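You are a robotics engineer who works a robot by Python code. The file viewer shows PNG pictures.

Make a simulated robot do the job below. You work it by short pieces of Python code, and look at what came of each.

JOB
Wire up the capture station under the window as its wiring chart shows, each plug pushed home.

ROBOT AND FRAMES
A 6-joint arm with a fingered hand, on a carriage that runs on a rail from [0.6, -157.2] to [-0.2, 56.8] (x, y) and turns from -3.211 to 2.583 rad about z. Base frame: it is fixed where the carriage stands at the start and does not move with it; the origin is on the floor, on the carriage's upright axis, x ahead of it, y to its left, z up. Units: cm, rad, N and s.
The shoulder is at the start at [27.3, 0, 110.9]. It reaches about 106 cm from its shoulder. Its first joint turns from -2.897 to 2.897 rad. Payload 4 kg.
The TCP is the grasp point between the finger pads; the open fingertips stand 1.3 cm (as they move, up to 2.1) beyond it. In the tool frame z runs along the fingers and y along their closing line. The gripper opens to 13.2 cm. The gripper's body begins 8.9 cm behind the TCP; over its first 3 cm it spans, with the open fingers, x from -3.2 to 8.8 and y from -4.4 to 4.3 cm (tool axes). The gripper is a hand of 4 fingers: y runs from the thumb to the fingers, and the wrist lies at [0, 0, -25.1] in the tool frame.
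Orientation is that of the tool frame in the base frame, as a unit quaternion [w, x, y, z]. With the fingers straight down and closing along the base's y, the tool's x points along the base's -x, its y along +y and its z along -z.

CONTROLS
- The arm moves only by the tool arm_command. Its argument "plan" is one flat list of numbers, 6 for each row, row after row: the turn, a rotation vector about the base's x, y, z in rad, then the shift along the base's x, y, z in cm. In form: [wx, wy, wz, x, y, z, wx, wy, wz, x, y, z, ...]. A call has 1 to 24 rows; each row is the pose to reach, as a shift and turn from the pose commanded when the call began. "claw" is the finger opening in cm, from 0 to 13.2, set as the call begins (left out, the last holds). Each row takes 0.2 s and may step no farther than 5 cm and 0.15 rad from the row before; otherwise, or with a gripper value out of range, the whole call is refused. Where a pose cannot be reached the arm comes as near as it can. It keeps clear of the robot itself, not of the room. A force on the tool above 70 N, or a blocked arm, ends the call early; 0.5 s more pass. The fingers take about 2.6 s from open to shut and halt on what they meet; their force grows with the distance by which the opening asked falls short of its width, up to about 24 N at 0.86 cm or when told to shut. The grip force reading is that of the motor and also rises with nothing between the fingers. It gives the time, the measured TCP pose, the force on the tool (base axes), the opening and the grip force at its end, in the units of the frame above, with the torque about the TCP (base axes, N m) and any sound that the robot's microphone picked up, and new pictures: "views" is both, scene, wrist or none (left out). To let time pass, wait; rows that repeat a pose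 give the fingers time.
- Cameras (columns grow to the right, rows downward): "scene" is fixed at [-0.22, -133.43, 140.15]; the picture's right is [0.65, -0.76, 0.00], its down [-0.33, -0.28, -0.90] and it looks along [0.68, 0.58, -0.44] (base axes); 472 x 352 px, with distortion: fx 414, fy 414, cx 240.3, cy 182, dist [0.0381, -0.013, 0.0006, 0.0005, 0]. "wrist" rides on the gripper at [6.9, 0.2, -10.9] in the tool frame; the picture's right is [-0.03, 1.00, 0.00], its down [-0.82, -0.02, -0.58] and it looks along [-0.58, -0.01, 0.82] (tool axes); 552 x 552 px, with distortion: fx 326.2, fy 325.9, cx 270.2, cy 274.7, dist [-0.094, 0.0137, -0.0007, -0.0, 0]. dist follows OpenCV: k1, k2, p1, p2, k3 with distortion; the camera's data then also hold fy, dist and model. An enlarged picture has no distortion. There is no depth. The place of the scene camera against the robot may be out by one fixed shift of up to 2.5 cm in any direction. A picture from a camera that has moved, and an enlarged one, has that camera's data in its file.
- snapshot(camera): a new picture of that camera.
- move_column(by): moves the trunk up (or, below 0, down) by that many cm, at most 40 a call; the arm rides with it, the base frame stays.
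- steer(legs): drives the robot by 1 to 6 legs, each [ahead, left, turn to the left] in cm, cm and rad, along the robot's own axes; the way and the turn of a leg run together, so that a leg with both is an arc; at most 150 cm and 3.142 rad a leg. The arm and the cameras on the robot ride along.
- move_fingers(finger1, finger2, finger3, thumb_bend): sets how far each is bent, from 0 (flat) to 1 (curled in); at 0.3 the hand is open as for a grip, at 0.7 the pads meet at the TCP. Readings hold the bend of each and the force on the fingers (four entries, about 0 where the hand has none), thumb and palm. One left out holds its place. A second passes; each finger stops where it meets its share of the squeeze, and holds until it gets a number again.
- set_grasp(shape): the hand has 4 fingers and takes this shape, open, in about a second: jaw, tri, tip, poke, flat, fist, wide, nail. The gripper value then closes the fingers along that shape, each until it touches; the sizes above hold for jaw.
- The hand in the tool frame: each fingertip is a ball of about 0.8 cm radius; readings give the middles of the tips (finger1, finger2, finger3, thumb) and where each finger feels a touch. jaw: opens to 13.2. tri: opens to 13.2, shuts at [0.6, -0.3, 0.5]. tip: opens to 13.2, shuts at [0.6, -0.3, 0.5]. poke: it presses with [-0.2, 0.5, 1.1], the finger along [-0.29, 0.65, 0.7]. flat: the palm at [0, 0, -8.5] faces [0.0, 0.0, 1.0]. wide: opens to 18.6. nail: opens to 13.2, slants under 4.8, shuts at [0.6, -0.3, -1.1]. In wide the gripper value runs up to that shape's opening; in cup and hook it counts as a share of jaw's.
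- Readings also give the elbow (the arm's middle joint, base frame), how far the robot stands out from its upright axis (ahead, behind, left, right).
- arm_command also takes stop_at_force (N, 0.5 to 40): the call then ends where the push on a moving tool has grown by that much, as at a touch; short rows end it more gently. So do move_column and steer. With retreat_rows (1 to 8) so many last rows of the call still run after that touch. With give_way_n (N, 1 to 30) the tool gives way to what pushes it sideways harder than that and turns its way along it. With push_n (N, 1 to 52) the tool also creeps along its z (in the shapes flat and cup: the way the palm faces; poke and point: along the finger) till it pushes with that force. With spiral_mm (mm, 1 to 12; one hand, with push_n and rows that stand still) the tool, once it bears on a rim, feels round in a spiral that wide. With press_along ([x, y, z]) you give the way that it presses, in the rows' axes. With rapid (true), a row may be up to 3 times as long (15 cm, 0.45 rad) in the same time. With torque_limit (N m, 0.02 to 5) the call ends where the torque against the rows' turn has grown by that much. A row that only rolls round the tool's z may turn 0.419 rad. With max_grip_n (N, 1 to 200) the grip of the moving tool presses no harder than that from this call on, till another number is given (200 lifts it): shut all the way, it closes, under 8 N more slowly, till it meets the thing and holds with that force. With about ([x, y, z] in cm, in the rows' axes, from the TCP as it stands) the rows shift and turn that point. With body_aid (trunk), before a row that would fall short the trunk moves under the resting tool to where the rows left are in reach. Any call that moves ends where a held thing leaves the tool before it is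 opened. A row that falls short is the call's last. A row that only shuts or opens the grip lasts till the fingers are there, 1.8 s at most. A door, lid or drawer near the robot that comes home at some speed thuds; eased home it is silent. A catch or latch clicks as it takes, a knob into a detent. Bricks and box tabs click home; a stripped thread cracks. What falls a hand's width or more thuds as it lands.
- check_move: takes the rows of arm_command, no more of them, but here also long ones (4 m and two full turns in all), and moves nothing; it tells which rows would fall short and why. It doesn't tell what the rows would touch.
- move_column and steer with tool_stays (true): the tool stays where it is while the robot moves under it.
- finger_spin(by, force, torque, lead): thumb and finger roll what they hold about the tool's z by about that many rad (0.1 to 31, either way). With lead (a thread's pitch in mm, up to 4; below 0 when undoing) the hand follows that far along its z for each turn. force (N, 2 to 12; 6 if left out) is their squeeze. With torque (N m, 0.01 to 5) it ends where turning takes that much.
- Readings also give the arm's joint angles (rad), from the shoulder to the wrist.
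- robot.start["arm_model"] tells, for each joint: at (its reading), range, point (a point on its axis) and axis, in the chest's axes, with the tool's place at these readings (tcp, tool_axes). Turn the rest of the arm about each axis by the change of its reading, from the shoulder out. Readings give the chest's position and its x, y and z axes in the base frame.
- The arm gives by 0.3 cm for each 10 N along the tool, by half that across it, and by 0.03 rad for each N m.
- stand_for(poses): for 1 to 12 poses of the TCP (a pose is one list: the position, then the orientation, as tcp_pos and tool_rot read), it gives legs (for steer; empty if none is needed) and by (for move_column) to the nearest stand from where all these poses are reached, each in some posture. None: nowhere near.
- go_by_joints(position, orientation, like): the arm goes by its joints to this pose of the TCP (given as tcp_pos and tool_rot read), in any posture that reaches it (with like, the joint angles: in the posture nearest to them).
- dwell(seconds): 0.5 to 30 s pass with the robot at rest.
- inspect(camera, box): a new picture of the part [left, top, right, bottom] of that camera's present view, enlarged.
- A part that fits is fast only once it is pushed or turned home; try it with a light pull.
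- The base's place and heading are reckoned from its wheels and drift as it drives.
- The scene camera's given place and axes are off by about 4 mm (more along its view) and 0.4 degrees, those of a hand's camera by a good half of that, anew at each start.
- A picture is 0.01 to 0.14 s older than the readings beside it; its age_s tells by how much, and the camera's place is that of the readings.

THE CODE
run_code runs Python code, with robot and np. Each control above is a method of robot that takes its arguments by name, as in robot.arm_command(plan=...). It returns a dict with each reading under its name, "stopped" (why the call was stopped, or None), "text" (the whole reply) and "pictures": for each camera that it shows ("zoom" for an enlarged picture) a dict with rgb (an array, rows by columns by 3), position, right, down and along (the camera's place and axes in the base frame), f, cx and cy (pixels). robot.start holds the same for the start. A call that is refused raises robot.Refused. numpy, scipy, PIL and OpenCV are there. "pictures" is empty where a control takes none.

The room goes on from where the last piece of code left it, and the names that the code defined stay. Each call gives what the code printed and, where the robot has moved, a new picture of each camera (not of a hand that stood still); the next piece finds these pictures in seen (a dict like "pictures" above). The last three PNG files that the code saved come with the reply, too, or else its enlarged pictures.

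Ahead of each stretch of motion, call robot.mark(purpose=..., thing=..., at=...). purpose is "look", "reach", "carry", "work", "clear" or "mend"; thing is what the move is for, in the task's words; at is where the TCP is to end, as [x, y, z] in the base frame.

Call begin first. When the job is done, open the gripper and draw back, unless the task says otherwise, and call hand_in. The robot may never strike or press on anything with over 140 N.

Request:
begin()

```text
The code runs in /workdir/runs/start0.
time_s: 0.0
tcp_pos: [62.28, -2.47, 112.08]
tool_rot: [0.0, 0.0, 1.0, 0.001]
ft_force: [-0.1, -0.2, 0.0]
ft_torque: [-0.01, -0.02, 0.02]
gripper_width: 13.19
gripper_force: 0.0
shape: jaw
bend: [0.3, 0.3, 0.3, 0.3]
finger forces: [0.0, 0.1, 0.0, 0.1, 0.0, 0.0]
fingertips: [[1.85, 7.44, 0.45], [-1.85, 7.35, 0.51], [-1.71, -7.37, 0.47], [1.81, -7.36, 0.5]]
joint angles: [0.072, -0.07, 0.0, 2.194, 0.0, 1.018, -1.642]
elbow: [28.03, 0.0, 153.58]
trunk travel left (down, up): [-42.5, 20.3]
robot x, y, heading: [0.19, 0.01, 0.002]
stands out: [67.2, 30.0, 79.8, 180.3]
chest position: [27.35, 0.01, 110.82]
chest axes: [[1.0, 0.0, 0.0], [0.0, 1.0, 0.0], [0.0, 0.0, 1.0]]
at 0 s; pictures: scene, wrist
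```

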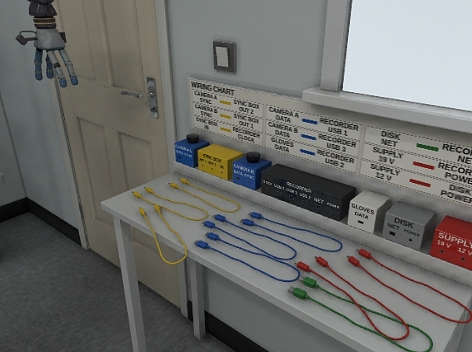

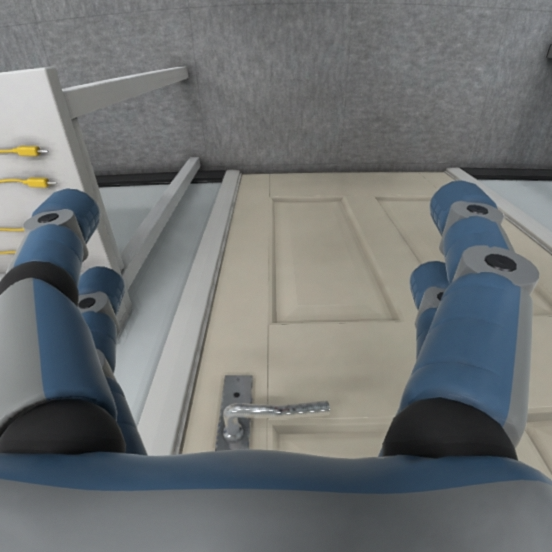

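```python
print(robot.start.keys())
for k,v in robot.start.items():
    if k!='pictures': print(k, v)
for c,p in robot.start['pictures'].items():
    print(c,{k:v for k,v in p.items() if k!='rgb'})
from PIL import Image
def save(r,name):
    p=r['pictures']['zoom'] if 'pictures' in r else r
    Image.fromarray(p['rgb']).save(name)
    return p
z1=save(robot.inspect(camera='scene',box=[180,70,290,160]),'z1.png')
z2=save(robot.inspect(camera='scene',box=[260,95,370,185]),'z2.png')
z3=save(robot.inspect(camera='scene',box=[355,115,472,215]),'z3.png')
print(z1['rgb'].shape)
```

```text
dict_keys(['stopped', 'text', 'time_s', 'tcp_pos', 'tool_rot', 'ft_force', 'ft_torque', 'gripper_width', 'gripper_force', 'shape', 'bend', 'finger forces', 'fingertips', 'joint angles', 'elbow', 'trunk travel left (down, up)', 'robot x, y, heading', 'stands out', 'chest position', 'chest axes', 'pictures', 'arm_model'])
stopped None
text time_s: 0.0
tcp_pos: [62.28, -2.47, 112.08]
tool_rot: [0.0, 0.0, 1.0, 0.001]
ft_force: [-0.1, -0.2, 0.0]
ft_torque: [-0.01, -0.02, 0.02]
gripper_width: 13.19
gripper_force: 0.0
shape: jaw
bend: [0.3, 0.3, 0.3, 0.3]
finger forces: [0.0, 0.1, 0.0, 0.1, 0.0, 0.0]
fingertips: [[1.85, 7.44, 0.45], [-1.85, 7.35, 0.51], [-1.71, -7.37, 0.47], [1.81, -7.36, 0.5]]
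joint angles: [0.072, -0.07, 0.0, 2.194, 0.0, 1.018, -1.642]
elbow: [28.03, 0.0, 153.58]
trunk travel left (down, up): [-42.5, 20.3]
robot x, y, heading: [0.19, 0.01, 0.002]
stands out: [67.2, 30.0, 79.8, 180.3]
chest position: [27.35, 0.01, 110.82]
chest axes: [[1.0, 0.0, 0.0], [0.0, 1.0, 0.0], [0.0, 0.0, 1.0]]
time_s 0.0
tcp_pos [62.28, -2.47, 112.08]
tool_rot [0.0, 0.0, 1.0, 0.001]
ft_force [-0.1, -0.2, 0.0]
ft_torque [-0.01, -0.02, 0.02]
gripper_width 13.19
gripper_force 0.0
shape jaw
bend [0.3, 0.3, 0.3, 0.3]
finger forces [0.0, 0.1, 0.0, 0.1, 0.0, 0.0]
fingertips [[1.85, 7.44, 0.45], [-1.85, 7.35, 0.51], [-1.71, -7.37, 0.47], [1.81, -7.36, 0.5]]
joint angles [0.072, -0.07, 0.0, 2.194, 0.0, 1.018, -1.642]
elbow [28.03, 0.0, 153.58]
trunk travel left (down, up) [-42.5, 20.3]
robot x, y, heading [0.19, 0.01, 0.002]
stands out [67.2, 30.0, 79.8, 180.3]
chest position [27.35, 0.01, 110.82]
chest axes [[1.0, 0.0, 0.0], [0.0, 1.0, 0.0], [0.0, 0.0, 1.0]]
arm_model {'at': [0.07173, -0.07051, 0.0, 2.19388, 0.0, 1.0184, -1.64253], 'range': [[-2.86234, 2.86234], [-1.46608, 2.05949], [0.0, 0.0], [0.03491, 2.56563], [-2.86234, 2.86234], [-2.00713, 2.00713], [-3.00197, 3.00197]], 'point': [[0.0, 0.0, -16.25], [0.0, 0.0, 0.0], [-0.9, 0.06, 12.69], [1.0, -0.07, 42.58], [13.31, -0.96, 39.67], [35.02, -2.51, 26.25], [35.02, -2.52, 19.25]], 'axis': [[0.0, 0.0, -1.0], [0.0716, 0.9974, 0.0], [0.0, 0.0, 0.0], [0.0716, 0.9974, 0.0], [0.849, -0.061, -0.5248], [0.0716, 0.9974, 0.0], [-0.0001, 0.0, -1.0]], 'slides': [False, False, False, False, False, False, False], 'tcp': [35.02, -2.52, 1.12], 'tool_axes': [[-1.0, -0.0001, 0.0001], [-0.0001, 1.0, 0.0], [-0.0001, 0.0, -1.0]]}
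scene {'position': array([  -0.22, -133.43,  140.15]), 'right': array([ 0.6493, -0.7605,  0.    ]), 'down': array([-0.3335, -0.2848, -0.8987]), 'along': array([ 0.6835,  0.5835, -0.4385]), 'f': 414.0, 'cx': 240.3, 'cy': 182.0, 'fy': 414.0, 'dist': array([ 0.0381, -0.013 ,  0.0006,  0.0005,  0.    ]), 'model': 'radial', 'age_s': 0.123}
wrist {'position': array([ 55.52,  -2.3 , 123.03]), 'right': array([2.550e-02, 9.997e-01, 6.000e-04]), 'down': array([ 0.816 , -0.0211,  0.5776]), 'along': array([ 0.5774, -0.0143, -0.8164]), 'f': 326.2, 'cx': 270.2, 'cy': 274.7, 'fy': 325.9, 'dist': array([-0.094 ,  0.0137, -0.0007, -0.    ,  0.    ]), 'model': 'radial', 'age_s': 0.036}
(351, 472, 3)
at 0 s; pictures: z1.png, z2.png, z3.png
```

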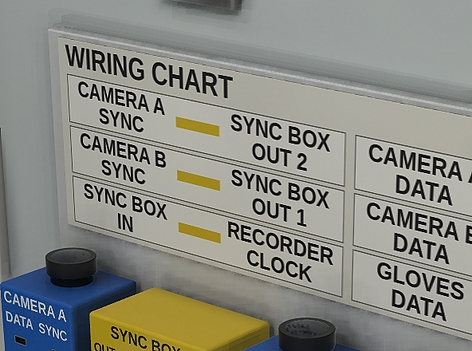

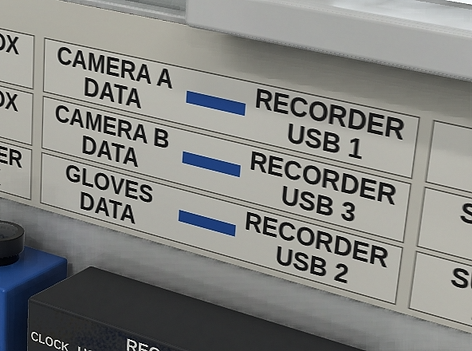

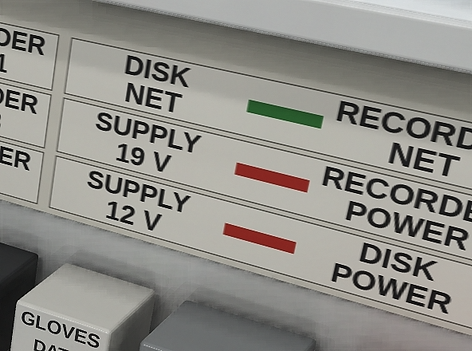

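```python
z1=save(robot.inspect(camera='scene',box=[168,128,268,203]),'z1.png')
z2=save(robot.inspect(camera='scene',box=[255,155,365,237]),'z2.png')
z3=save(robot.inspect(camera='scene',box=[345,180,472,275]),'z3.png')
print({k:v for k,v in z1.items() if k!='rgb'})
```

```text
{'position': array([  -0.22, -133.43,  140.15]), 'right': array([ 0.6493, -0.7605,  0.    ]), 'down': array([-0.3335, -0.2848, -0.8987]), 'along': array([ 0.6835,  0.5835, -0.4385]), 'f': 1937.6, 'cx': 340.0, 'cy': 252.5, 'age_s': 0.123}
at 0 s; pictures: z1.png, z2.png, z3.png
```

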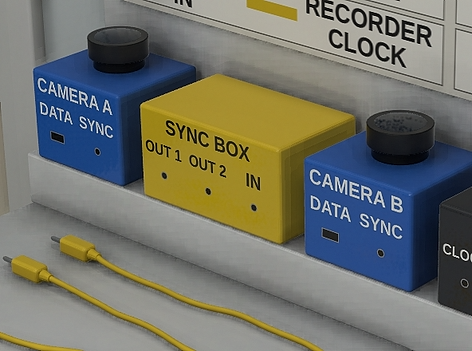

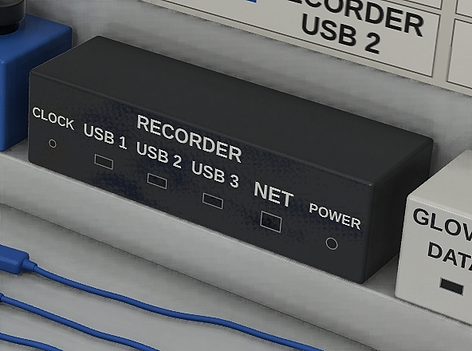

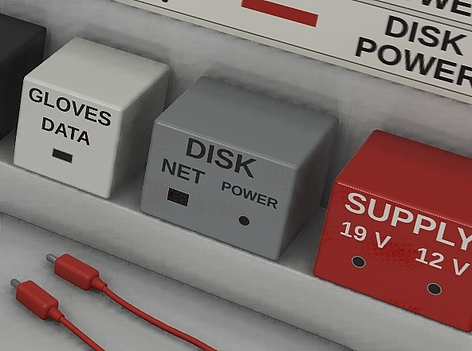

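```python
z4=save(robot.inspect(camera='scene',box=[120,170,250,268]),'z1.png')
z5=save(robot.inspect(camera='scene',box=[185,195,345,315]),'z2.png')
z6=save(robot.inspect(camera='scene',box=[280,232,440,352]),'z3.png')
```

```text
at 0 s; pictures: z1.png, z2.png, z3.png
```

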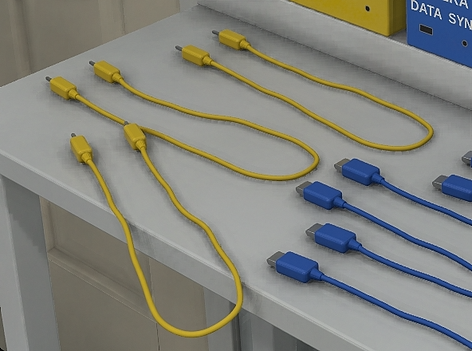

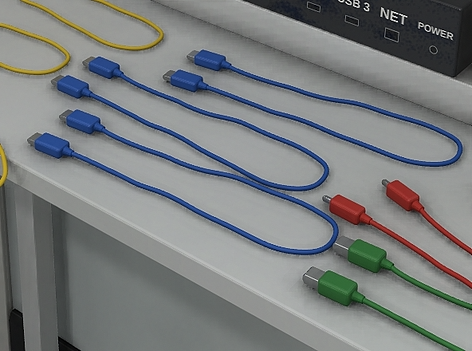

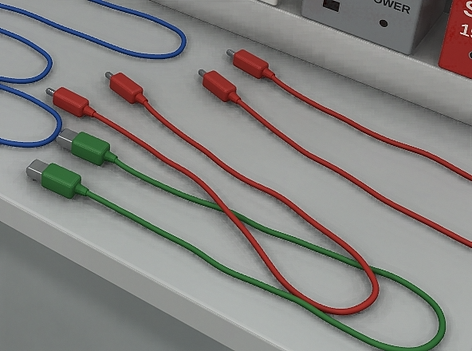

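```python
import cv2, numpy as np
from scipy.spatial.transform import Rotation as Rot
np.set_printoptions(precision=2,suppress=True,linewidth=150)
def Kd(p):
    K=np.array([[p['f'],0,p['cx']],[0,p.get('fy',p['f']),p['cy']],[0,0,1.]])
    return K,np.array(p.get('dist',np.zeros(5)),float)
def Rc(p): return np.array([p['right'],p['down'],p['along']],float)
def ray(p,uv):
    K,d=Kd(p)
    n=cv2.undistortPointsIter(np.array([[uv]],float),K,d,None,None,(cv2.TERM_CRITERIA_COUNT|cv2.TERM_CRITERIA_EPS,50,1e-9))[0,0]
    v=Rc(p).T@np.array([n[0],n[1],1.]); return np.array(p['position'],float),v/np.linalg.norm(v)
def proj(p,X):
    K,d=Kd(p); X=np.atleast_2d(np.array(X,float))
    c=(X-p['position'])@Rc(p).T
    uv=cv2.projectPoints(c,np.zeros(3),np.zeros(3),K,d)[0][:,0]
    return uv[0] if len(uv)==1 else uv
def onplane(p,uv,ax,val):
    o,v=ray(p,uv); return o+v*(val-o[ax])/v[ax]
def tri(obs):
    A=np.zeros((3,3));b=np.zeros(3);rs=[]
    for p,uv in obs:
        o,v=ray(p,uv);M=np.eye(3)-np.outer(v,v);A+=M;b+=M@o;rs.append((o,M))
    X=np.linalg.solve(A,b); return X,[round(float(np.linalg.norm(M@(X-o))),2) for o,M in rs]
w1=save(robot.inspect(camera='wrist',box=[0,50,150,200]),'z1.png')
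w2=save(robot.inspect(camera='wrist',box=[0,140,150,290]),'z2.png')
s1=save(robot.inspect(camera='scene',box=[92,168,192,243]),'z3.png')
print(w1['rgb'].shape)
```

```text
(552, 552, 3)
at 0 s; pictures: z1.png, z2.png, z3.png
```

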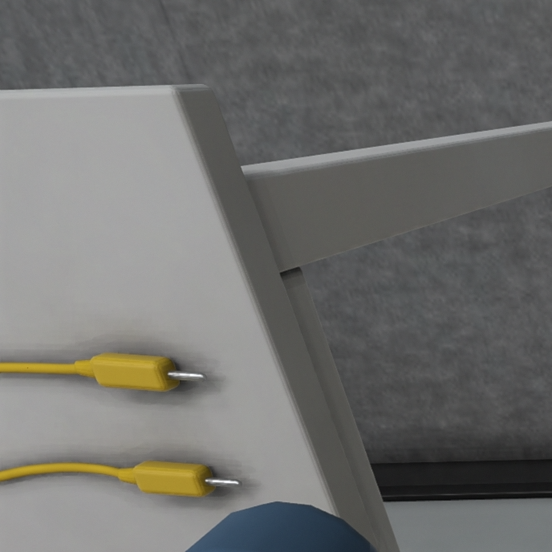

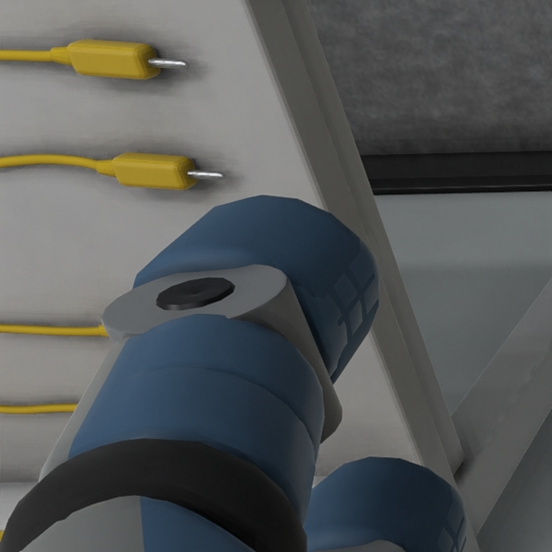

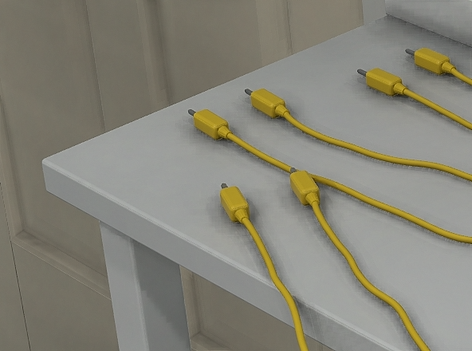

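```python
print(tri([(w1,(175,87)),(s1,(43,160))]))
print(tri([(w1,(204,376)),(s1,(190,111))]))
print(tri([(w1,(239,483)),(s1,(246,91))]))
print(tri([(w1,(131,372)),(s1,(211,123))]))
print(tri([(w1,(172,479)),(s1,(267,102))]))
S0=robot.start['pictures']['scene']
```

```text
(array([ 55.78, -29.52,  79.41]), [0.5, 0.5])
(array([ 65.4 , -32.38,  80.1 ]), [0.44, 0.44])
(array([ 69.79, -32.82,  80.08]), [0.38, 0.38])
(array([ 65.1 , -35.16,  80.28]), [0.41, 0.41])
(array([ 69.48, -35.53,  80.25]), [0.38, 0.38])
at 0 s; pictures: none, as the robot has not moved
```

```python
def tiles(x0=90,y0=120,x1=472,y1=352,w=80,h=60):
    T=[]
    xs=list(np.linspace(x0,x1-w,int(np.ceil((x1-x0-w)/(w-8)))+1)); ys=list(np.linspace(y0,y1-h,int(np.ceil((y1-y0-h)/(h-8)))+1))
    for y in ys:
        for x in xs:
            T.append(robot.inspect(camera='scene',box=[int(x),int(y),int(x)+w,int(y)+h])['pictures']['zoom'])
    return T
def warp(T,P):
    H,W=P.shape[:2]; out=np.zeros((H,W,3),np.uint8); best=np.full((H,W),-1e9)
    for p in T:
        c=(P-p['position'])@Rc(p).T
        xn=c[...,0]/c[...,2]; yn=c[...,1]/c[...,2]
        d=p.get('dist')
        if d is not None:
            r2=xn*xn+yn*yn; k=1+d[0]*r2+d[1]*r2*r2
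            xn,yn=xn*k+2*d[2]*xn*yn+d[3]*(r2+2*xn*xn), yn*k+d[2]*(r2+2*yn*yn)+2*d[3]*xn*yn
        u=p['f']*xn+p['cx']; v=p.get('fy',p['f'])*yn+p['cy']
        h,w=p['rgb'].shape[:2]
        sc=np.minimum(np.minimum(u,w-1-u),np.minimum(v,h-1-v)); sc[c[...,2]<=0]=-1e9
        im=cv2.remap(p['rgb'],u.astype(np.float32),v.astype(np.float32),cv2.INTER_CUBIC)
        m=(sc>best)&(sc>=0); out[m]=im[m]; best[m]=sc[m]
    return out
def topview(T,xr,yr,z,s,name=None,grid=5):
    # picture: up = +x, right = -y
    xs=np.arange(xr[1],xr[0],-1/s); ys=np.arange(yr[1],yr[0],-1/s)
    Y,X=np.meshgrid(ys,xs); P=np.stack([X,Y,np.full_like(X,z)],-1)
    im=warp(T,P).copy()
    if grid:
        for x in np.arange(np.ceil(xr[0]/grid)*grid,xr[1],grid):
            v=int(round((xr[1]-x)*s)); cv2.line(im,(0,v),(8,v),(255,0,255),1); cv2.putText(im,'%g'%x,(10,v+4),0,0.4,(255,0,255),1)
            for y in np.arange(np.ceil(yr[0]/grid)*grid,yr[1],grid):
                u=int(round((yr[1]-y)*s)); cv2.drawMarker(im,(u,v),(255,0,255),0,5,1)
        for y in np.arange(np.ceil(yr[0]/grid)*grid,yr[1],grid):
            u=int(round((yr[1]-y)*s)); cv2.putText(im,'%g'%y,(u-12,12),0,0.4,(255,0,255),1)
    if name: Image.fromarray(im).save(name)
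    return im
T0=tiles()
print(len(T0))
topview(T0,(45,105),(-140,-25),80.2,12,'top.png');
```

```text
30
at 0 s; pictures: top.png
```

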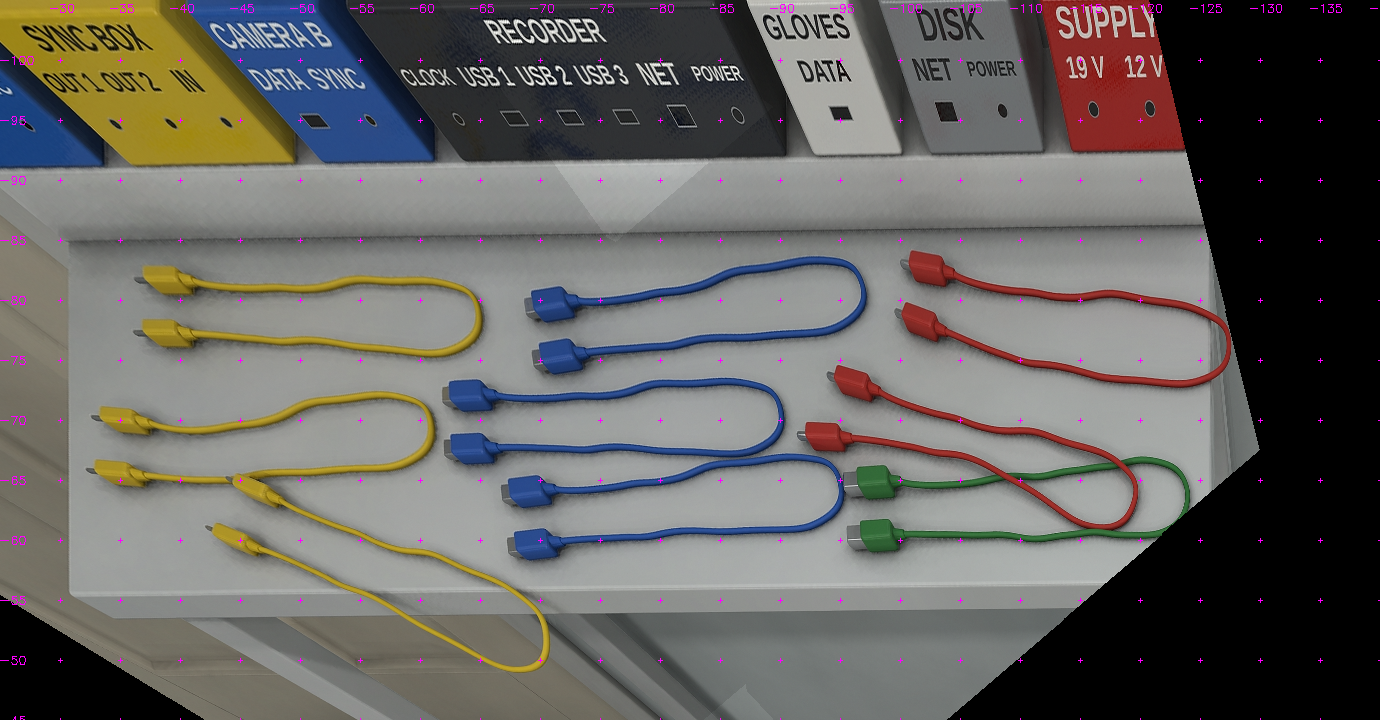

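```python
AM=robot.start['arm_model']
q0=np.array(AM['at']); RNG=np.array(AM['range']); PT=np.array(AM['point']); AX=np.array(AM['axis'])
def fk(q,chest):
    R=np.eye(3); t=np.zeros(3); pts=[]
    for i in range(7):
        pts.append(R@PT[i]+t+chest)
        if i==2: continue
        Ri=Rot.from_rotvec(AX[i]/np.linalg.norm(AX[i])*(q[i]-q0[i])).as_matrix()
        t=t+R@(PT[i]-Ri@PT[i]); R=R@Ri
    return R@np.array(AM['tcp'])+t+chest, R@np.array(AM['tool_axes']).T, pts
from scipy.optimize import least_squares
def ik(p,R,chest,qi=None):
    qi=q0.copy() if qi is None else np.array(qi)
    def f(q):
        a,b,_=fk(q,chest); return np.r_[(a-p)/20,Rot.from_matrix(b@R.T).as_rotvec(),q[2]]
    s=least_squares(f,qi); return s.x,s.cost
Rdown=np.diag([-1.,1,-1])
def Rtool(yaw,tilt,roll=0):
    # yaw: direction of the plug (0=+x); tilt: fingers lean toward the plug's tip
    return (Rot.from_euler('z',yaw)*Rot.from_euler('x',roll)*Rot.from_euler('y',-tilt)).as_matrix()@Rdown
print(Rtool(0,0.4))
for sy in (-60,-70,-80,-90):
  ch=np.array([27.5,sy,110.8])
  for nm,p,yaw in (('g',(81,-39,80.5),90),('g',(65,-35,80.5),90),('g',(60,-44,80.5),62),('g',(72,-64,80.5),90),('g',(60,-69,80.5),90),('s',(84,-32,87),0),('s',(84,-70,87),0)):
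    q=q0
    for k in np.linspace(0.25,1,4):
        q,c=ik(np.array([62,sy,112])*(1-k)+np.array(p)*k,Rtool(np.radians(yaw)*k,0.42*k),ch,q)
    print(sy,nm,p,q,round(c,4))
```

```text
[[-0.92  0.    0.39]
 [ 0.    1.    0.  ]
 [-0.39  0.   -0.92]]
-60 g (81, -39, 80.5) [-0.2   0.86 -0.    1.84  0.89  0.54 -3.74] 0.0
-60 g (65, -35, 80.5) [-0.37  0.72 -0.    2.28  1.61  0.39 -4.35] 0.0
-60 g (60, -44, 80.5) [-0.25  0.68 -0.    2.6   2.49  0.52 -4.92] 0.0
-60 g (72, -64, 80.5) [ 0.31  0.77 -0.    2.09  0.8   0.57 -4.2 ] 0.0
-60 g (60, -69, 80.5) [ 0.53  0.7   0.    2.35  0.88  0.47 -4.54] 0.0
-60 s (84, -32, 87) [-0.54  0.72 -0.    1.87 -0.87  0.28 -0.22] 0.0
-60 s (84, -70, 87) [ 0.21  0.63 -0.    2.09  1.46  0.09 -3.23] 0.0
-70 g (81, -39, 80.5) [-0.37  0.89  0.    1.74  0.88  0.52 -3.54] 0.0
-70 g (65, -35, 80.5) [-0.58  0.75  0.    2.14  1.56  0.35 -4.08] 0.0
-70 g (60, -44, 80.5) [-0.55  0.68 -0.    2.5  -0.49 -0.45 -1.61] 0.0
-70 g (72, -64, 80.5) [ 0.1   0.75 -0.    2.15  1.01  0.5  -4.2 ] 0.0
-70 g (60, -69, 80.5) [ 0.28  0.69 -0.    2.46  1.3   0.42 -4.72] 0.0
-70 s (84, -32, 87) [-0.69  0.81  0.    1.67 -0.69  0.42 -0.28] 0.0
-70 s (84, -70, 87) [-0.    0.62  0.    2.12  0.   -0.02 -1.57] 0.0
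-80 g (81, -39, 80.5) [-0.52  0.96  0.    1.58  0.78  0.52 -3.29] 0.0
-80 g (65, -35, 80.5) [-0.75  0.82  0.    1.95  1.32  0.31 -3.65] 0.0
-80 g (60, -44, 80.5) [-0.77  0.71 -0.    2.33 -0.41 -0.32 -1.47] 0.0
-80 g (72, -64, 80.5) [-0.13  0.75  0.    2.14  1.17  0.45 -4.14] 0.0
-80 g (60, -69, 80.5) [-0.02  0.68  0.    2.49  1.67  0.42 -4.8 ] 0.0
-80 s (84, -32, 87) [-0.8   0.94 -0.    1.39 -0.56  0.59 -0.34] 0.0
-80 s (84, -70, 87) [-0.21  0.63  0.    2.09 -1.46  0.09  0.09] 0.0
-90 g (81, -39, 80.5) [-0.65  1.05 -0.    1.34  0.64  0.58 -3.  ] 0.0
-90 g (65, -35, 80.5) [-0.87  0.91  0.    1.7   0.93  0.33 -3.13] 0.0
-90 g (60, -44, 80.5) [-0.93  0.77  0.    2.11  2.73  0.16 -4.45] 0.0
-90 g (72, -64, 80.5) [-0.34  0.77  0.    2.07  1.24  0.42 -3.98] 0.0
-90 g (60, -69, 80.5) [-0.32  0.69 -0.    2.45  1.88  0.42 -4.7 ] 0.0
-90 s (84, -32, 87) [-0.9   1.12  0.    0.99 -0.45  0.81 -0.39] 0.0
-90 s (84, -70, 87) [-0.41  0.67  0.    1.99 -1.07  0.19 -0.13] 0.0
at 0 s; pictures: none, as the robot has not moved
```

```python
def path_ik(ch,p,yaw,tilt,q=None):
    q=q0.copy(); 
    p0=np.array([62,ch[1]-2.5,112.])
    q,c=ik(p0,Rdown,ch,q)
    for k in np.linspace(0.1,1,10):
        q,c=ik(p0*(1-k)+np.array(p)*k,Rtool(np.radians(yaw)*k,tilt*k),ch,q)
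    return q,c
for sz in (72,85):
 for sy in (-80,-90):
  ch=np.array([27.5,sy,sz])
  for nm,p,yaw in (('g',(81,-39,80.5),90),('g',(65,-35,80.5),90),('g',(60,-44,80.5),62),('g',(72,-64,80.5),90),('g',(60,-69,80.5),90),('s',(84,-32,87),0),('s',(84,-70,87),0)):
    q,c=path_ik(ch,p,yaw,0.35)
    print(sz,sy,nm,p,q,round(c,4))
```

```text
72 -80 g (81, -39, 80.5) [-0.54  0.53 -0.    1.22  0.32  1.23 -2.68] 0.0
72 -80 g (65, -35, 80.5) [-0.77  0.27 -0.    1.61  0.29  1.03 -2.49] 0.0
72 -80 g (60, -44, 80.5) [-0.78 -0.   -0.    1.96  0.13  0.86 -1.94] 0.0
72 -80 g (72, -64, 80.5) [-0.16  0.11  0.    1.83  0.38  1.17 -3.12] 0.0
72 -80 g (60, -69, 80.5) [-0.07 -0.18  0.    2.14  0.38  1.19 -3.21] 0.0
72 -80 s (84, -32, 87) [-0.79  0.73 -0.    0.69 -0.25  1.47 -0.79] 0.0
72 -80 s (84, -70, 87) [-0.21  0.17 -0.    1.57 -0.08  1.06 -1.34] 0.0
72 -90 g (81, -39, 80.5) [-0.67  0.7  -0.    0.91  0.28  1.32 -2.51] 0.0
72 -90 g (65, -35, 80.5) [-0.89  0.45  0.    1.34  0.25  1.09 -2.34] 0.0
72 -90 g (60, -44, 80.5) [-0.93  0.17 -0.    1.75  0.07  0.88 -1.75] 0.0
72 -90 g (72, -64, 80.5) [-0.37  0.17 -0.    1.75  0.36  1.12 -2.91] 0.0
72 -90 g (60, -69, 80.5) [-0.36 -0.13  0.    2.09  0.37  1.08 -2.94] 0.0
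72 -90 s (84, -32, 87) [-0.88  1.   -0.    0.2  -0.27  1.61 -0.76] 0.0085
72 -90 s (84, -70, 87) [-0.4   0.24 -0.    1.48 -0.15  1.1  -1.13] 0.0
85 -80 g (81, -39, 80.5) [-0.54  0.6   0.    1.44  0.37  0.94 -2.79] 0.0
85 -80 g (65, -35, 80.5) [-0.77  0.38 -0.    1.82  0.38  0.73 -2.63] 0.0
85 -80 g (60, -44, 80.5) [-0.78  0.14 -0.    2.17  0.21  0.51 -2.04] 0.0
85 -80 g (72, -64, 80.5) [-0.16  0.24  0.    2.04  0.46  0.86 -3.28] 0.0
85 -80 g (60, -69, 80.5) [-0.07 -0.03  0.    2.37  0.48  0.83 -3.4 ] 0.0
85 -80 s (84, -32, 87) [-0.79  0.7  -0.    1.1  -0.27  1.11 -0.69] 0.0
85 -80 s (84, -70, 87) [-0.21  0.24  0.    1.83 -0.11  0.73 -1.3 ] 0.0
85 -90 g (81, -39, 80.5) [-0.67  0.74 -0.    1.19  0.32  1.01 -2.62] 0.0
85 -90 g (65, -35, 80.5) [-0.89  0.54 -0.    1.56  0.31  0.79 -2.44] 0.0
85 -90 g (60, -44, 80.5) [-0.93  0.29 -0.    1.96  0.1   0.55 -1.79] 0.0
85 -90 g (72, -64, 80.5) [-0.37  0.29  0.    1.96  0.45  0.82 -3.07] 0.0
85 -90 g (60, -69, 80.5) [-0.36  0.02 -0.    2.32  0.5   0.74 -3.14] 0.0
85 -90 s (84, -32, 87) [-0.88  1.   -0.    0.51 -0.27  1.41 -0.68] 0.0
85 -90 s (84, -70, 87) [-0.4   0.31 -0.    1.74 -0.19  0.78 -1.06] 0.0
at 0 s; pictures: none, as the robot has not moved
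```

```python
robot.mark(purpose='reach',thing='yellow cable plug',at=[62,-80,112])
r=robot.steer(legs=[[0,-78,0]])
print(r['text'])
r=robot.set_grasp(shape='tip')
print(r['text'])
```

```text
time_s: 4.3
tcp_pos: [62.57, -81.5, 112.11]
tool_rot: [0.0, -0.006, 1.0, 0.001]
ft_force: [0.8, 0.7, 0.0]
ft_torque: [0.02, -0.03, 0.0]
gripper_width: 13.19
gripper_force: 0.1
shape: jaw
bend: [0.3, 0.3, 0.3, 0.3]
finger forces: [0.0, 0.0, 0.0, 0.0, 0.0, 0.1]
fingertips: [[1.85, 7.44, 0.45], [-1.85, 7.35, 0.51], [-1.71, -7.37, 0.47], [1.81, -7.36, 0.5]]
joint angles: [0.072, -0.07, 0.0, 2.194, 0.0, 1.019, -1.642]
elbow: [28.44, -79.43, 153.44]
trunk travel left (down, up): [-42.5, 20.3]
robot x, y, heading: [0.3, -79.8, 0.014]
stands out: [67.2, 30.0, 159.6, 100.6]
chest position: [27.55, -79.37, 110.99]
chest axes: [[0.9999, 0.0124, 0.0001], [-0.0124, 0.9999, 0.0], [-0.0001, 0.0, 1.0]]
time_s: 5.2
tcp_pos: [62.58, -81.54, 112.1]
tool_rot: [0.0, -0.006, 1.0, 0.001]
ft_force: [0.2, 0.4, -0.6]
ft_torque: [0.0, 0.0, -0.04]
gripper_width: 13.19
gripper_force: 0.2
shape: tip
bend: [0.3, 0.3, 0.3, 0.3]
finger forces: [0.0, 0.0, 0.0, 0.1, 0.1, 0.0]
fingertips: [[1.85, 7.44, 0.45], [-1.85, 7.35, 0.51], [-1.71, -7.37, 0.47], [1.81, -7.36, 0.5]]
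joint angles: [0.072, -0.07, 0.0, 2.194, 0.0, 1.019, -1.642]
elbow: [28.44, -79.43, 153.44]
trunk travel left (down, up): [-42.5, 20.3]
robot x, y, heading: [0.3, -79.84, 0.014]
stands out: [67.2, 30.0, 159.7, 100.5]
chest position: [27.55, -79.41, 110.99]
chest axes: [[0.9999, 0.0124, 0.0], [-0.0124, 0.9999, 0.0], [0.0, 0.0, 1.0]]
at 5 s; pictures: scene, wrist
```

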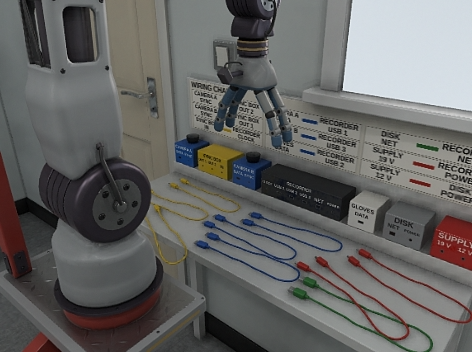

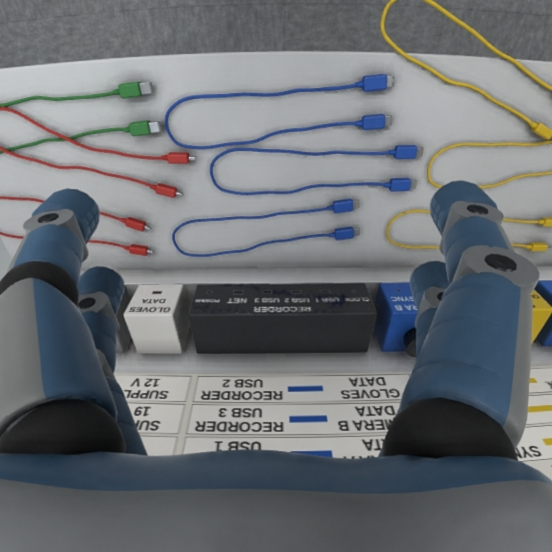

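```python
def flip(p):
    q=dict(p); h,w=p['rgb'].shape[:2]
    q['rgb']=np.ascontiguousarray(p['rgb'][::-1,::-1]); q['right']=-np.array(p['right']); q['down']=-np.array(p['down'])
    q['cx']=w-1-p['cx']; q['cy']=h-1-p['cy']
    if 'dist' in p:
        d=np.array(p['dist']).copy(); d[2:4]*=-1; q['dist']=d
    return q
def wraw(): return robot.snapshot(camera='wrist')['pictures']['wrist']
def zoom_at(cam,X,half,name=None,base=None,fl=True):
    b=base or (wraw() if cam=='wrist' else S0)
    u,v=proj(b,X); H,W=b['rgb'].shape[:2]
    hw=half; hh=half if cam=='wrist' else half*0.75
    u=np.clip(u,hw,W-hw); v=np.clip(v,hh,H-hh)
    p=robot.inspect(camera=cam,box=[int(u-hw),int(v-hh),int(u+hw),int(v+hh)])['pictures']['zoom']
    if cam=='wrist' and fl: p=flip(p)
    if name: Image.fromarray(p['rgb']).save(name)
    return p
def wtiles(x0=0,y0=0,x1=552,y1=460,w=138):
    T=[]
    xs=np.linspace(x0,x1-w,int(np.ceil((x1-x0-w)/(w-12)))+1); ys=np.linspace(y0,y1-w,int(np.ceil((y1-y0-w)/(w-12)))+1)
    for y in ys:
        for x in xs: T.append(robot.inspect(camera='wrist',box=[int(x),int(y),int(x)+w,int(y)+w])['pictures']['zoom'])
    return T
def frontview(T,yr,zr,x,s,name=None,grid=1):
    zs=np.arange(zr[1],zr[0],-1/s); ys=np.arange(yr[1],yr[0],-1/s)
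    Y,Z=np.meshgrid(ys,zs); P=np.stack([np.full_like(Y,x),Y,Z],-1)
    im=warp(T,P).copy()
    if grid:
        for z in np.arange(np.ceil(zr[0]/grid)*grid,zr[1],grid):
            v=int(round((zr[1]-z)*s)); cv2.line(im,(0,v),(8,v),(255,0,255),1); cv2.putText(im,'%g'%z,(10,v+4),0,0.35,(255,0,255),1)
        for y in np.arange(np.ceil(yr[0]/grid)*grid,yr[1],grid):
            u=int(round((yr[1]-y)*s)); cv2.line(im,(u,0),(u,6),(255,0,255),1)
            if y%5==0: cv2.putText(im,'%g'%y,(u-12,18),0,0.4,(255,0,255),1)
    if name: Image.fromarray(im).save(name)
    return im
W1=wtiles()
topview(W1,(45,105),(-140,-25),80.2,12,'top.png');
a=zoom_at('wrist',(86,-74,86),50,'z1.png'); b=zoom_at('wrist',(86,-90,86),50,'z2.png')
```

```text
at 5 s; pictures: top.png, z1.png, z2.png
```

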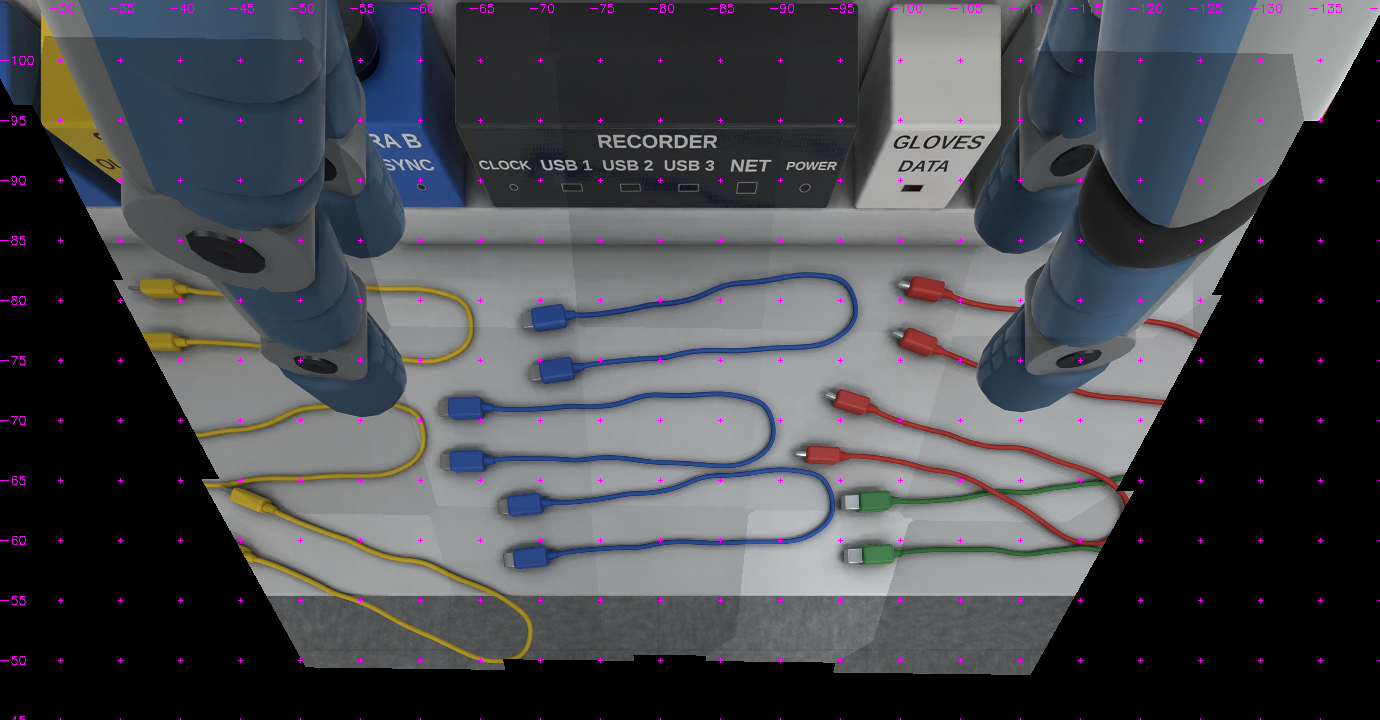

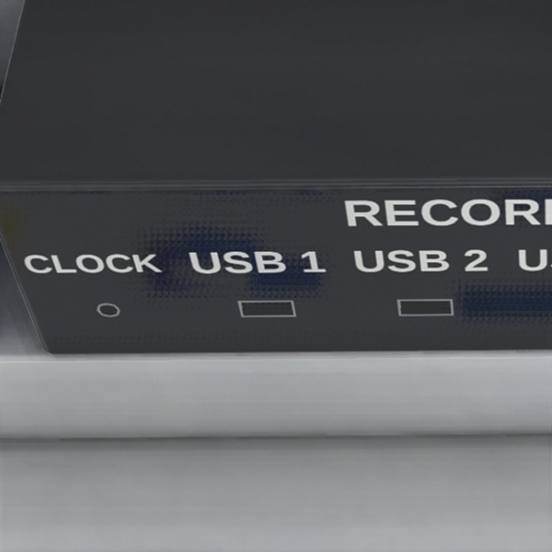

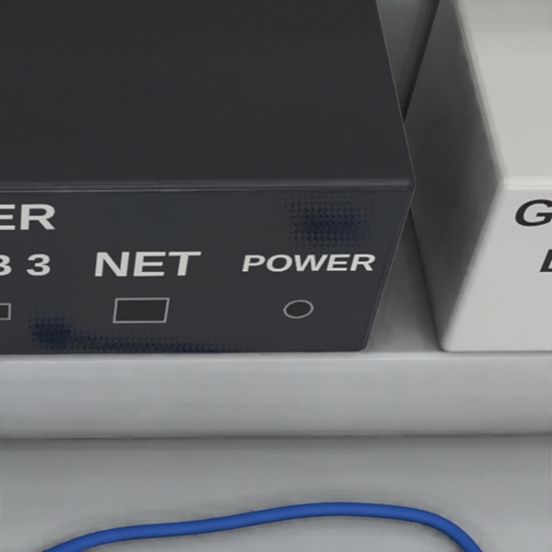

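```python
a=frontview(W1,(-125,-25),(78,95),85.1,14,grid=1)
b=frontview(T0,(-125,-25),(78,95),86.2,14,grid=1)
Image.fromarray(np.vstack([a,b])).save('front.png')
for uv in [(108,310),(267,309),(425,308)]: pass
```

```text
at 5 s; pictures: front.png
```

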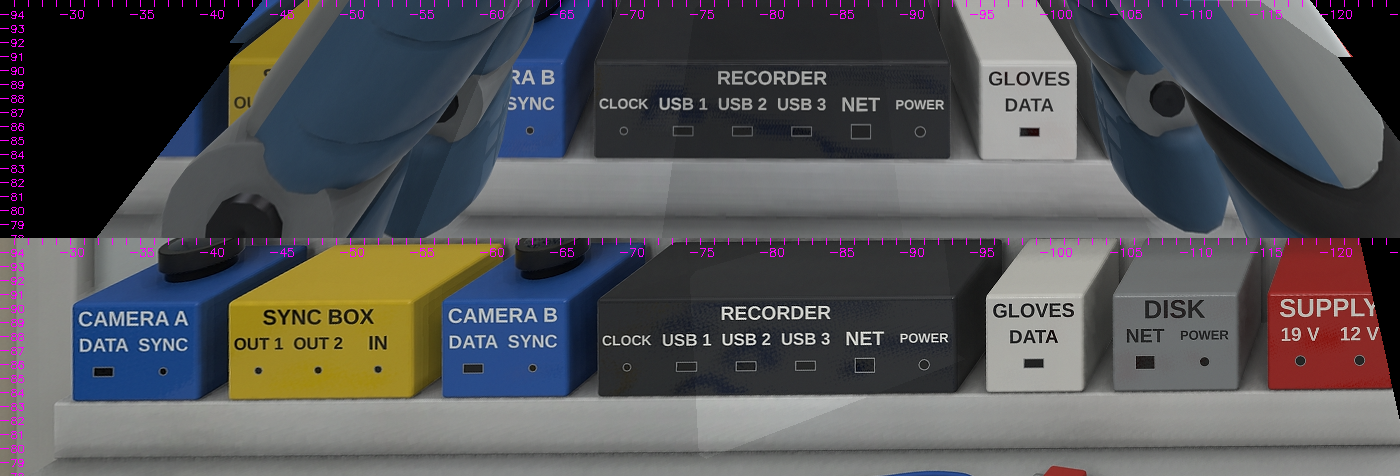

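```python
SOCK={'A_DATA':-32.15,'A_SYNC':-36.4,'OUT1':-43.2,'OUT2':-47.45,'IN':-51.7,'B_DATA':-58.55,'B_SYNC':-62.8,'CLOCK':-69.55,'USB1':-73.8,'USB2':-78.0,'USB3':-82.25,'R_NET':-86.5,'R_POW':-90.7,'GLOVES':-98.5,'D_NET':-106.5,'D_POW':-110.8,'19V':-117.6,'12V':-121.85}
ST={}
def qR(q): return Rot.from_quat([q[1],q[2],q[3],q[0]]).as_matrix()
def Rq(R):
    q=Rot.from_matrix(R).as_quat(); return [q[3],q[0],q[1],q[2]]
def upd(r,cmd=None):
    ST['r']=r; ST['p']=np.array(r['tcp_pos']); ST['R']=qR(r['tool_rot'])
    if cmd is None: ST['cp']=ST['p'].copy(); ST['cR']=ST['R'].copy()
    else: ST['cp'],ST['cR']=cmd
def ypr(R):
    M=R@Rdown.T; e=Rot.from_matrix(M).as_euler('ZXY'); return np.degrees([e[0],-e[2],e[1]])
def brief(r):
    print('t',r['time_s'],'stop',r['stopped'],'tcp',r['tcp_pos'],'yaw/tilt/roll',ypr(qR(r['tool_rot'])),'F',r['ft_force'],'T',r['ft_torque'],'w',r['gripper_width'],'gf',r['gripper_force'],'q',r['joint angles'])
    ex=[l for l in r['text'].split('\n') if l.split(':')[0] not in ('time_s','tcp_pos','tool_rot','ft_force','ft_torque','gripper_width','gripper_force','shape','bend','finger forces','fingertips','joint angles','elbow','trunk travel left (down, up)','robot x, y, heading','stands out','chest position','chest axes')]
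    if ex: print('  ',ex)
def make_rows(wps,step=3.5,astep=0.13,smooth=True,hold=0):
    # wps: list of (p,R); rows relative to the commanded pose; corners are rounded
    P=[ST['cp']]+[np.array(w[0],float) for w in wps]; Rs=[ST['cR']]+[w[1] for w in wps]
    dp=[];dr=[];cost=[]
    for i in range(len(wps)):
        rv=Rot.from_matrix(Rs[i+1]@Rs[i].T).as_rotvec()
        c=max(np.linalg.norm(P[i+1]-P[i])/step,np.linalg.norm(rv)/astep,1e-3); dr.append(rv); cost.append(c)
    cum=np.r_[0,np.cumsum(cost)]; n=max(1,int(np.ceil(cum[-1])))
    out=[]
    for s in np.linspace(0,cum[-1],n+1):
        i=min(np.searchsorted(cum,s,side='right')-1,len(wps)-1); k=(s-cum[i])/cost[i]
        p=P[i]*(1-k)+P[i+1]*k; R=Rot.from_rotvec(dr[i]*k).as_matrix()@Rs[i]
        out.append(np.r_[Rot.from_matrix(R@ST['cR'].T).as_rotvec(),p-ST['cp']])
    out=np.array(out)
    if smooth and len(wps)>1 and n>3:
        o=out.copy(); o[1:-1]=0.25*out[:-2]+0.5*out[1:-1]+0.25*out[2:]; out=o
    rows=list(out[1:])+[out[-1]]*hold
    return np.array(rows)
def go(wps,step=3.5,astep=0.13,hold=0,check=True,smooth=True,quiet=False,**kw):
    rows=make_rows(wps,step,astep,smooth,hold)
    assert len(rows)<=24,len(rows)
    if check:
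        c=robot.check_move(plan=[float(x) for x in rows.ravel()])
        ST['chk']=c['text']
        if check=='only' or 'short' in c['text'].lower() and 'no row' not in c['text'].lower():
            print('CHECK',c['text']); 
            return None
    r=robot.arm_command(plan=[float(x) for x in rows.ravel()],**kw)
    if r['stopped'] or 'push_n' in kw: upd(r)
    else: upd(r,(np.array(wps[-1][0],float),wps[-1][1]))
    if not quiet: brief(r)
    return r
D=np.radians
robot.mark(purpose='reach',thing='rear plug of the rear yellow cable',at=[72,-46,95])
r=robot.move_column(by=-33,tool_stays=True); upd(r); brief(r); print(r['chest position'])
go([((72,-48,96),Rtool(D(55),D(20)))],check='only')
```

```text
t 10.8 stop None tcp [62.61, -81.54, 112.12] yaw/tilt/roll [0.69 0.   0.11] F [-1.0, 0.0, 0.2] T [-0.02, 0.01, 0.01] w 13.19 gf 0.0 q [0.079, -0.147, 0.0, 1.374, 0.0, 1.916, -1.649]
[30.82, -79.4, 78.19]
CHECK every row is in reach
fingertips at the last pose, as now bent (base frame): [[65.1, -44.9, 94.8], [67.0, -42.2, 96.1], [79.1, -50.7, 96.1], [77.2, -53.4, 94.9]]
at 11 s; pictures: scene, wrist
```

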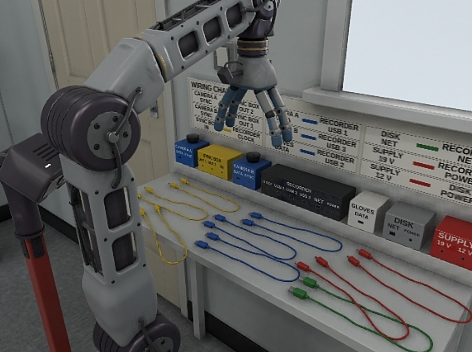

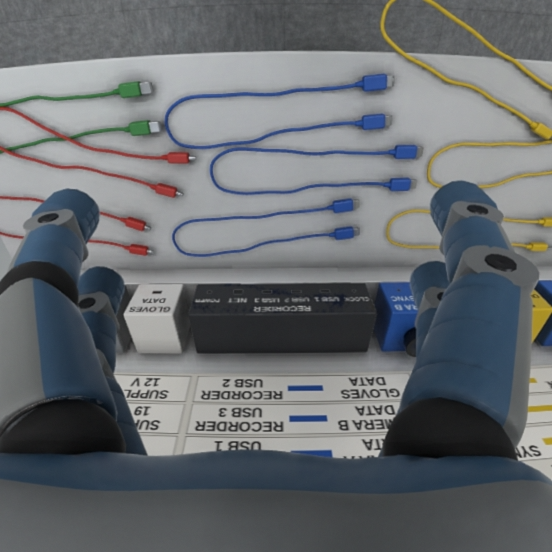

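```python
r=go([((72,-55,98),Rtool(D(45),D(18)))],claw=3.0)
print(r['text'])
```

```text
t 13.0 stop None tcp [72.18, -55.11, 97.87] yaw/tilt/roll [45.29 17.56 -0.35] F [0.9, -0.4, 0.5] T [-0.02, 0.0, 0.02] w 3.31 gf 3.1 q [-0.475, -0.03, 0.0, 1.677, 0.093, 1.201, -1.894]
   ["joints allow a turn about the tool's z of: [4.887, -1.047]"]
time_s: 13.0
tcp_pos: [72.18, -55.11, 97.87]
tool_rot: [0.142, -0.381, 0.912, 0.056]
ft_force: [0.9, -0.4, 0.5]
ft_torque: [-0.02, 0.0, 0.02]
gripper_width: 3.31
gripper_force: 3.1
shape: tip
bend: [0.64, 0.64, 0.64, 0.59]
finger forces: [0.0, 0.0, 0.0, 0.1, 0.1, 0.1]
fingertips: [[1.83, 1.89, 0.3], [-1.81, 1.95, 0.36], [-1.81, -1.92, 0.42], [1.82, -2.52, 0.4]]
joint angles: [-0.475, -0.03, 0.0, 1.677, 0.093, 1.201, -1.894]
elbow: [33.27, -77.86, 120.43]
joints allow a turn about the tool's z of: [4.887, -1.047]
trunk travel left (down, up): [-9.5, 53.3]
robot x, y, heading: [0.3, -79.84, 0.014]
stands out: [77.5, 30.0, 159.7, 100.5]
chest position: [30.82, -79.4, 78.19]
chest axes: [[0.9999, 0.0123, 0.0], [-0.0123, 0.9999, 0.0], [0.0, 0.0, 1.0]]
at 13 s; pictures: scene, wrist
```

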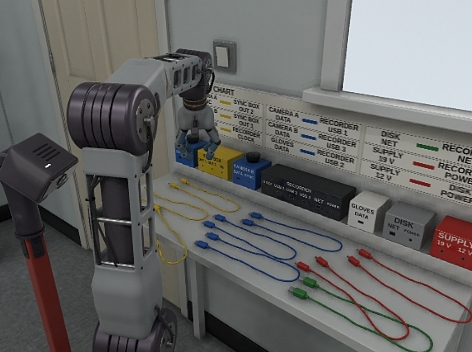

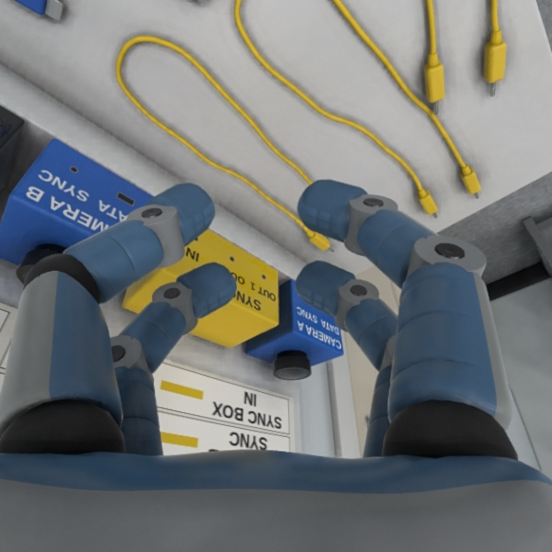

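```python
W2=wtiles(); W2raw=wraw()
topview(W2,(55,90),(-68,-28),80.1,30,'top.png',grid=5);
a=zoom_at('wrist',(63.5,-46,80.1),46,'z1.png')
s=save(robot.inspect(camera='scene',box=[285,60,385,135]),'z2.png')
```

```text
at 13 s; pictures: top.png, z1.png, z2.png
```

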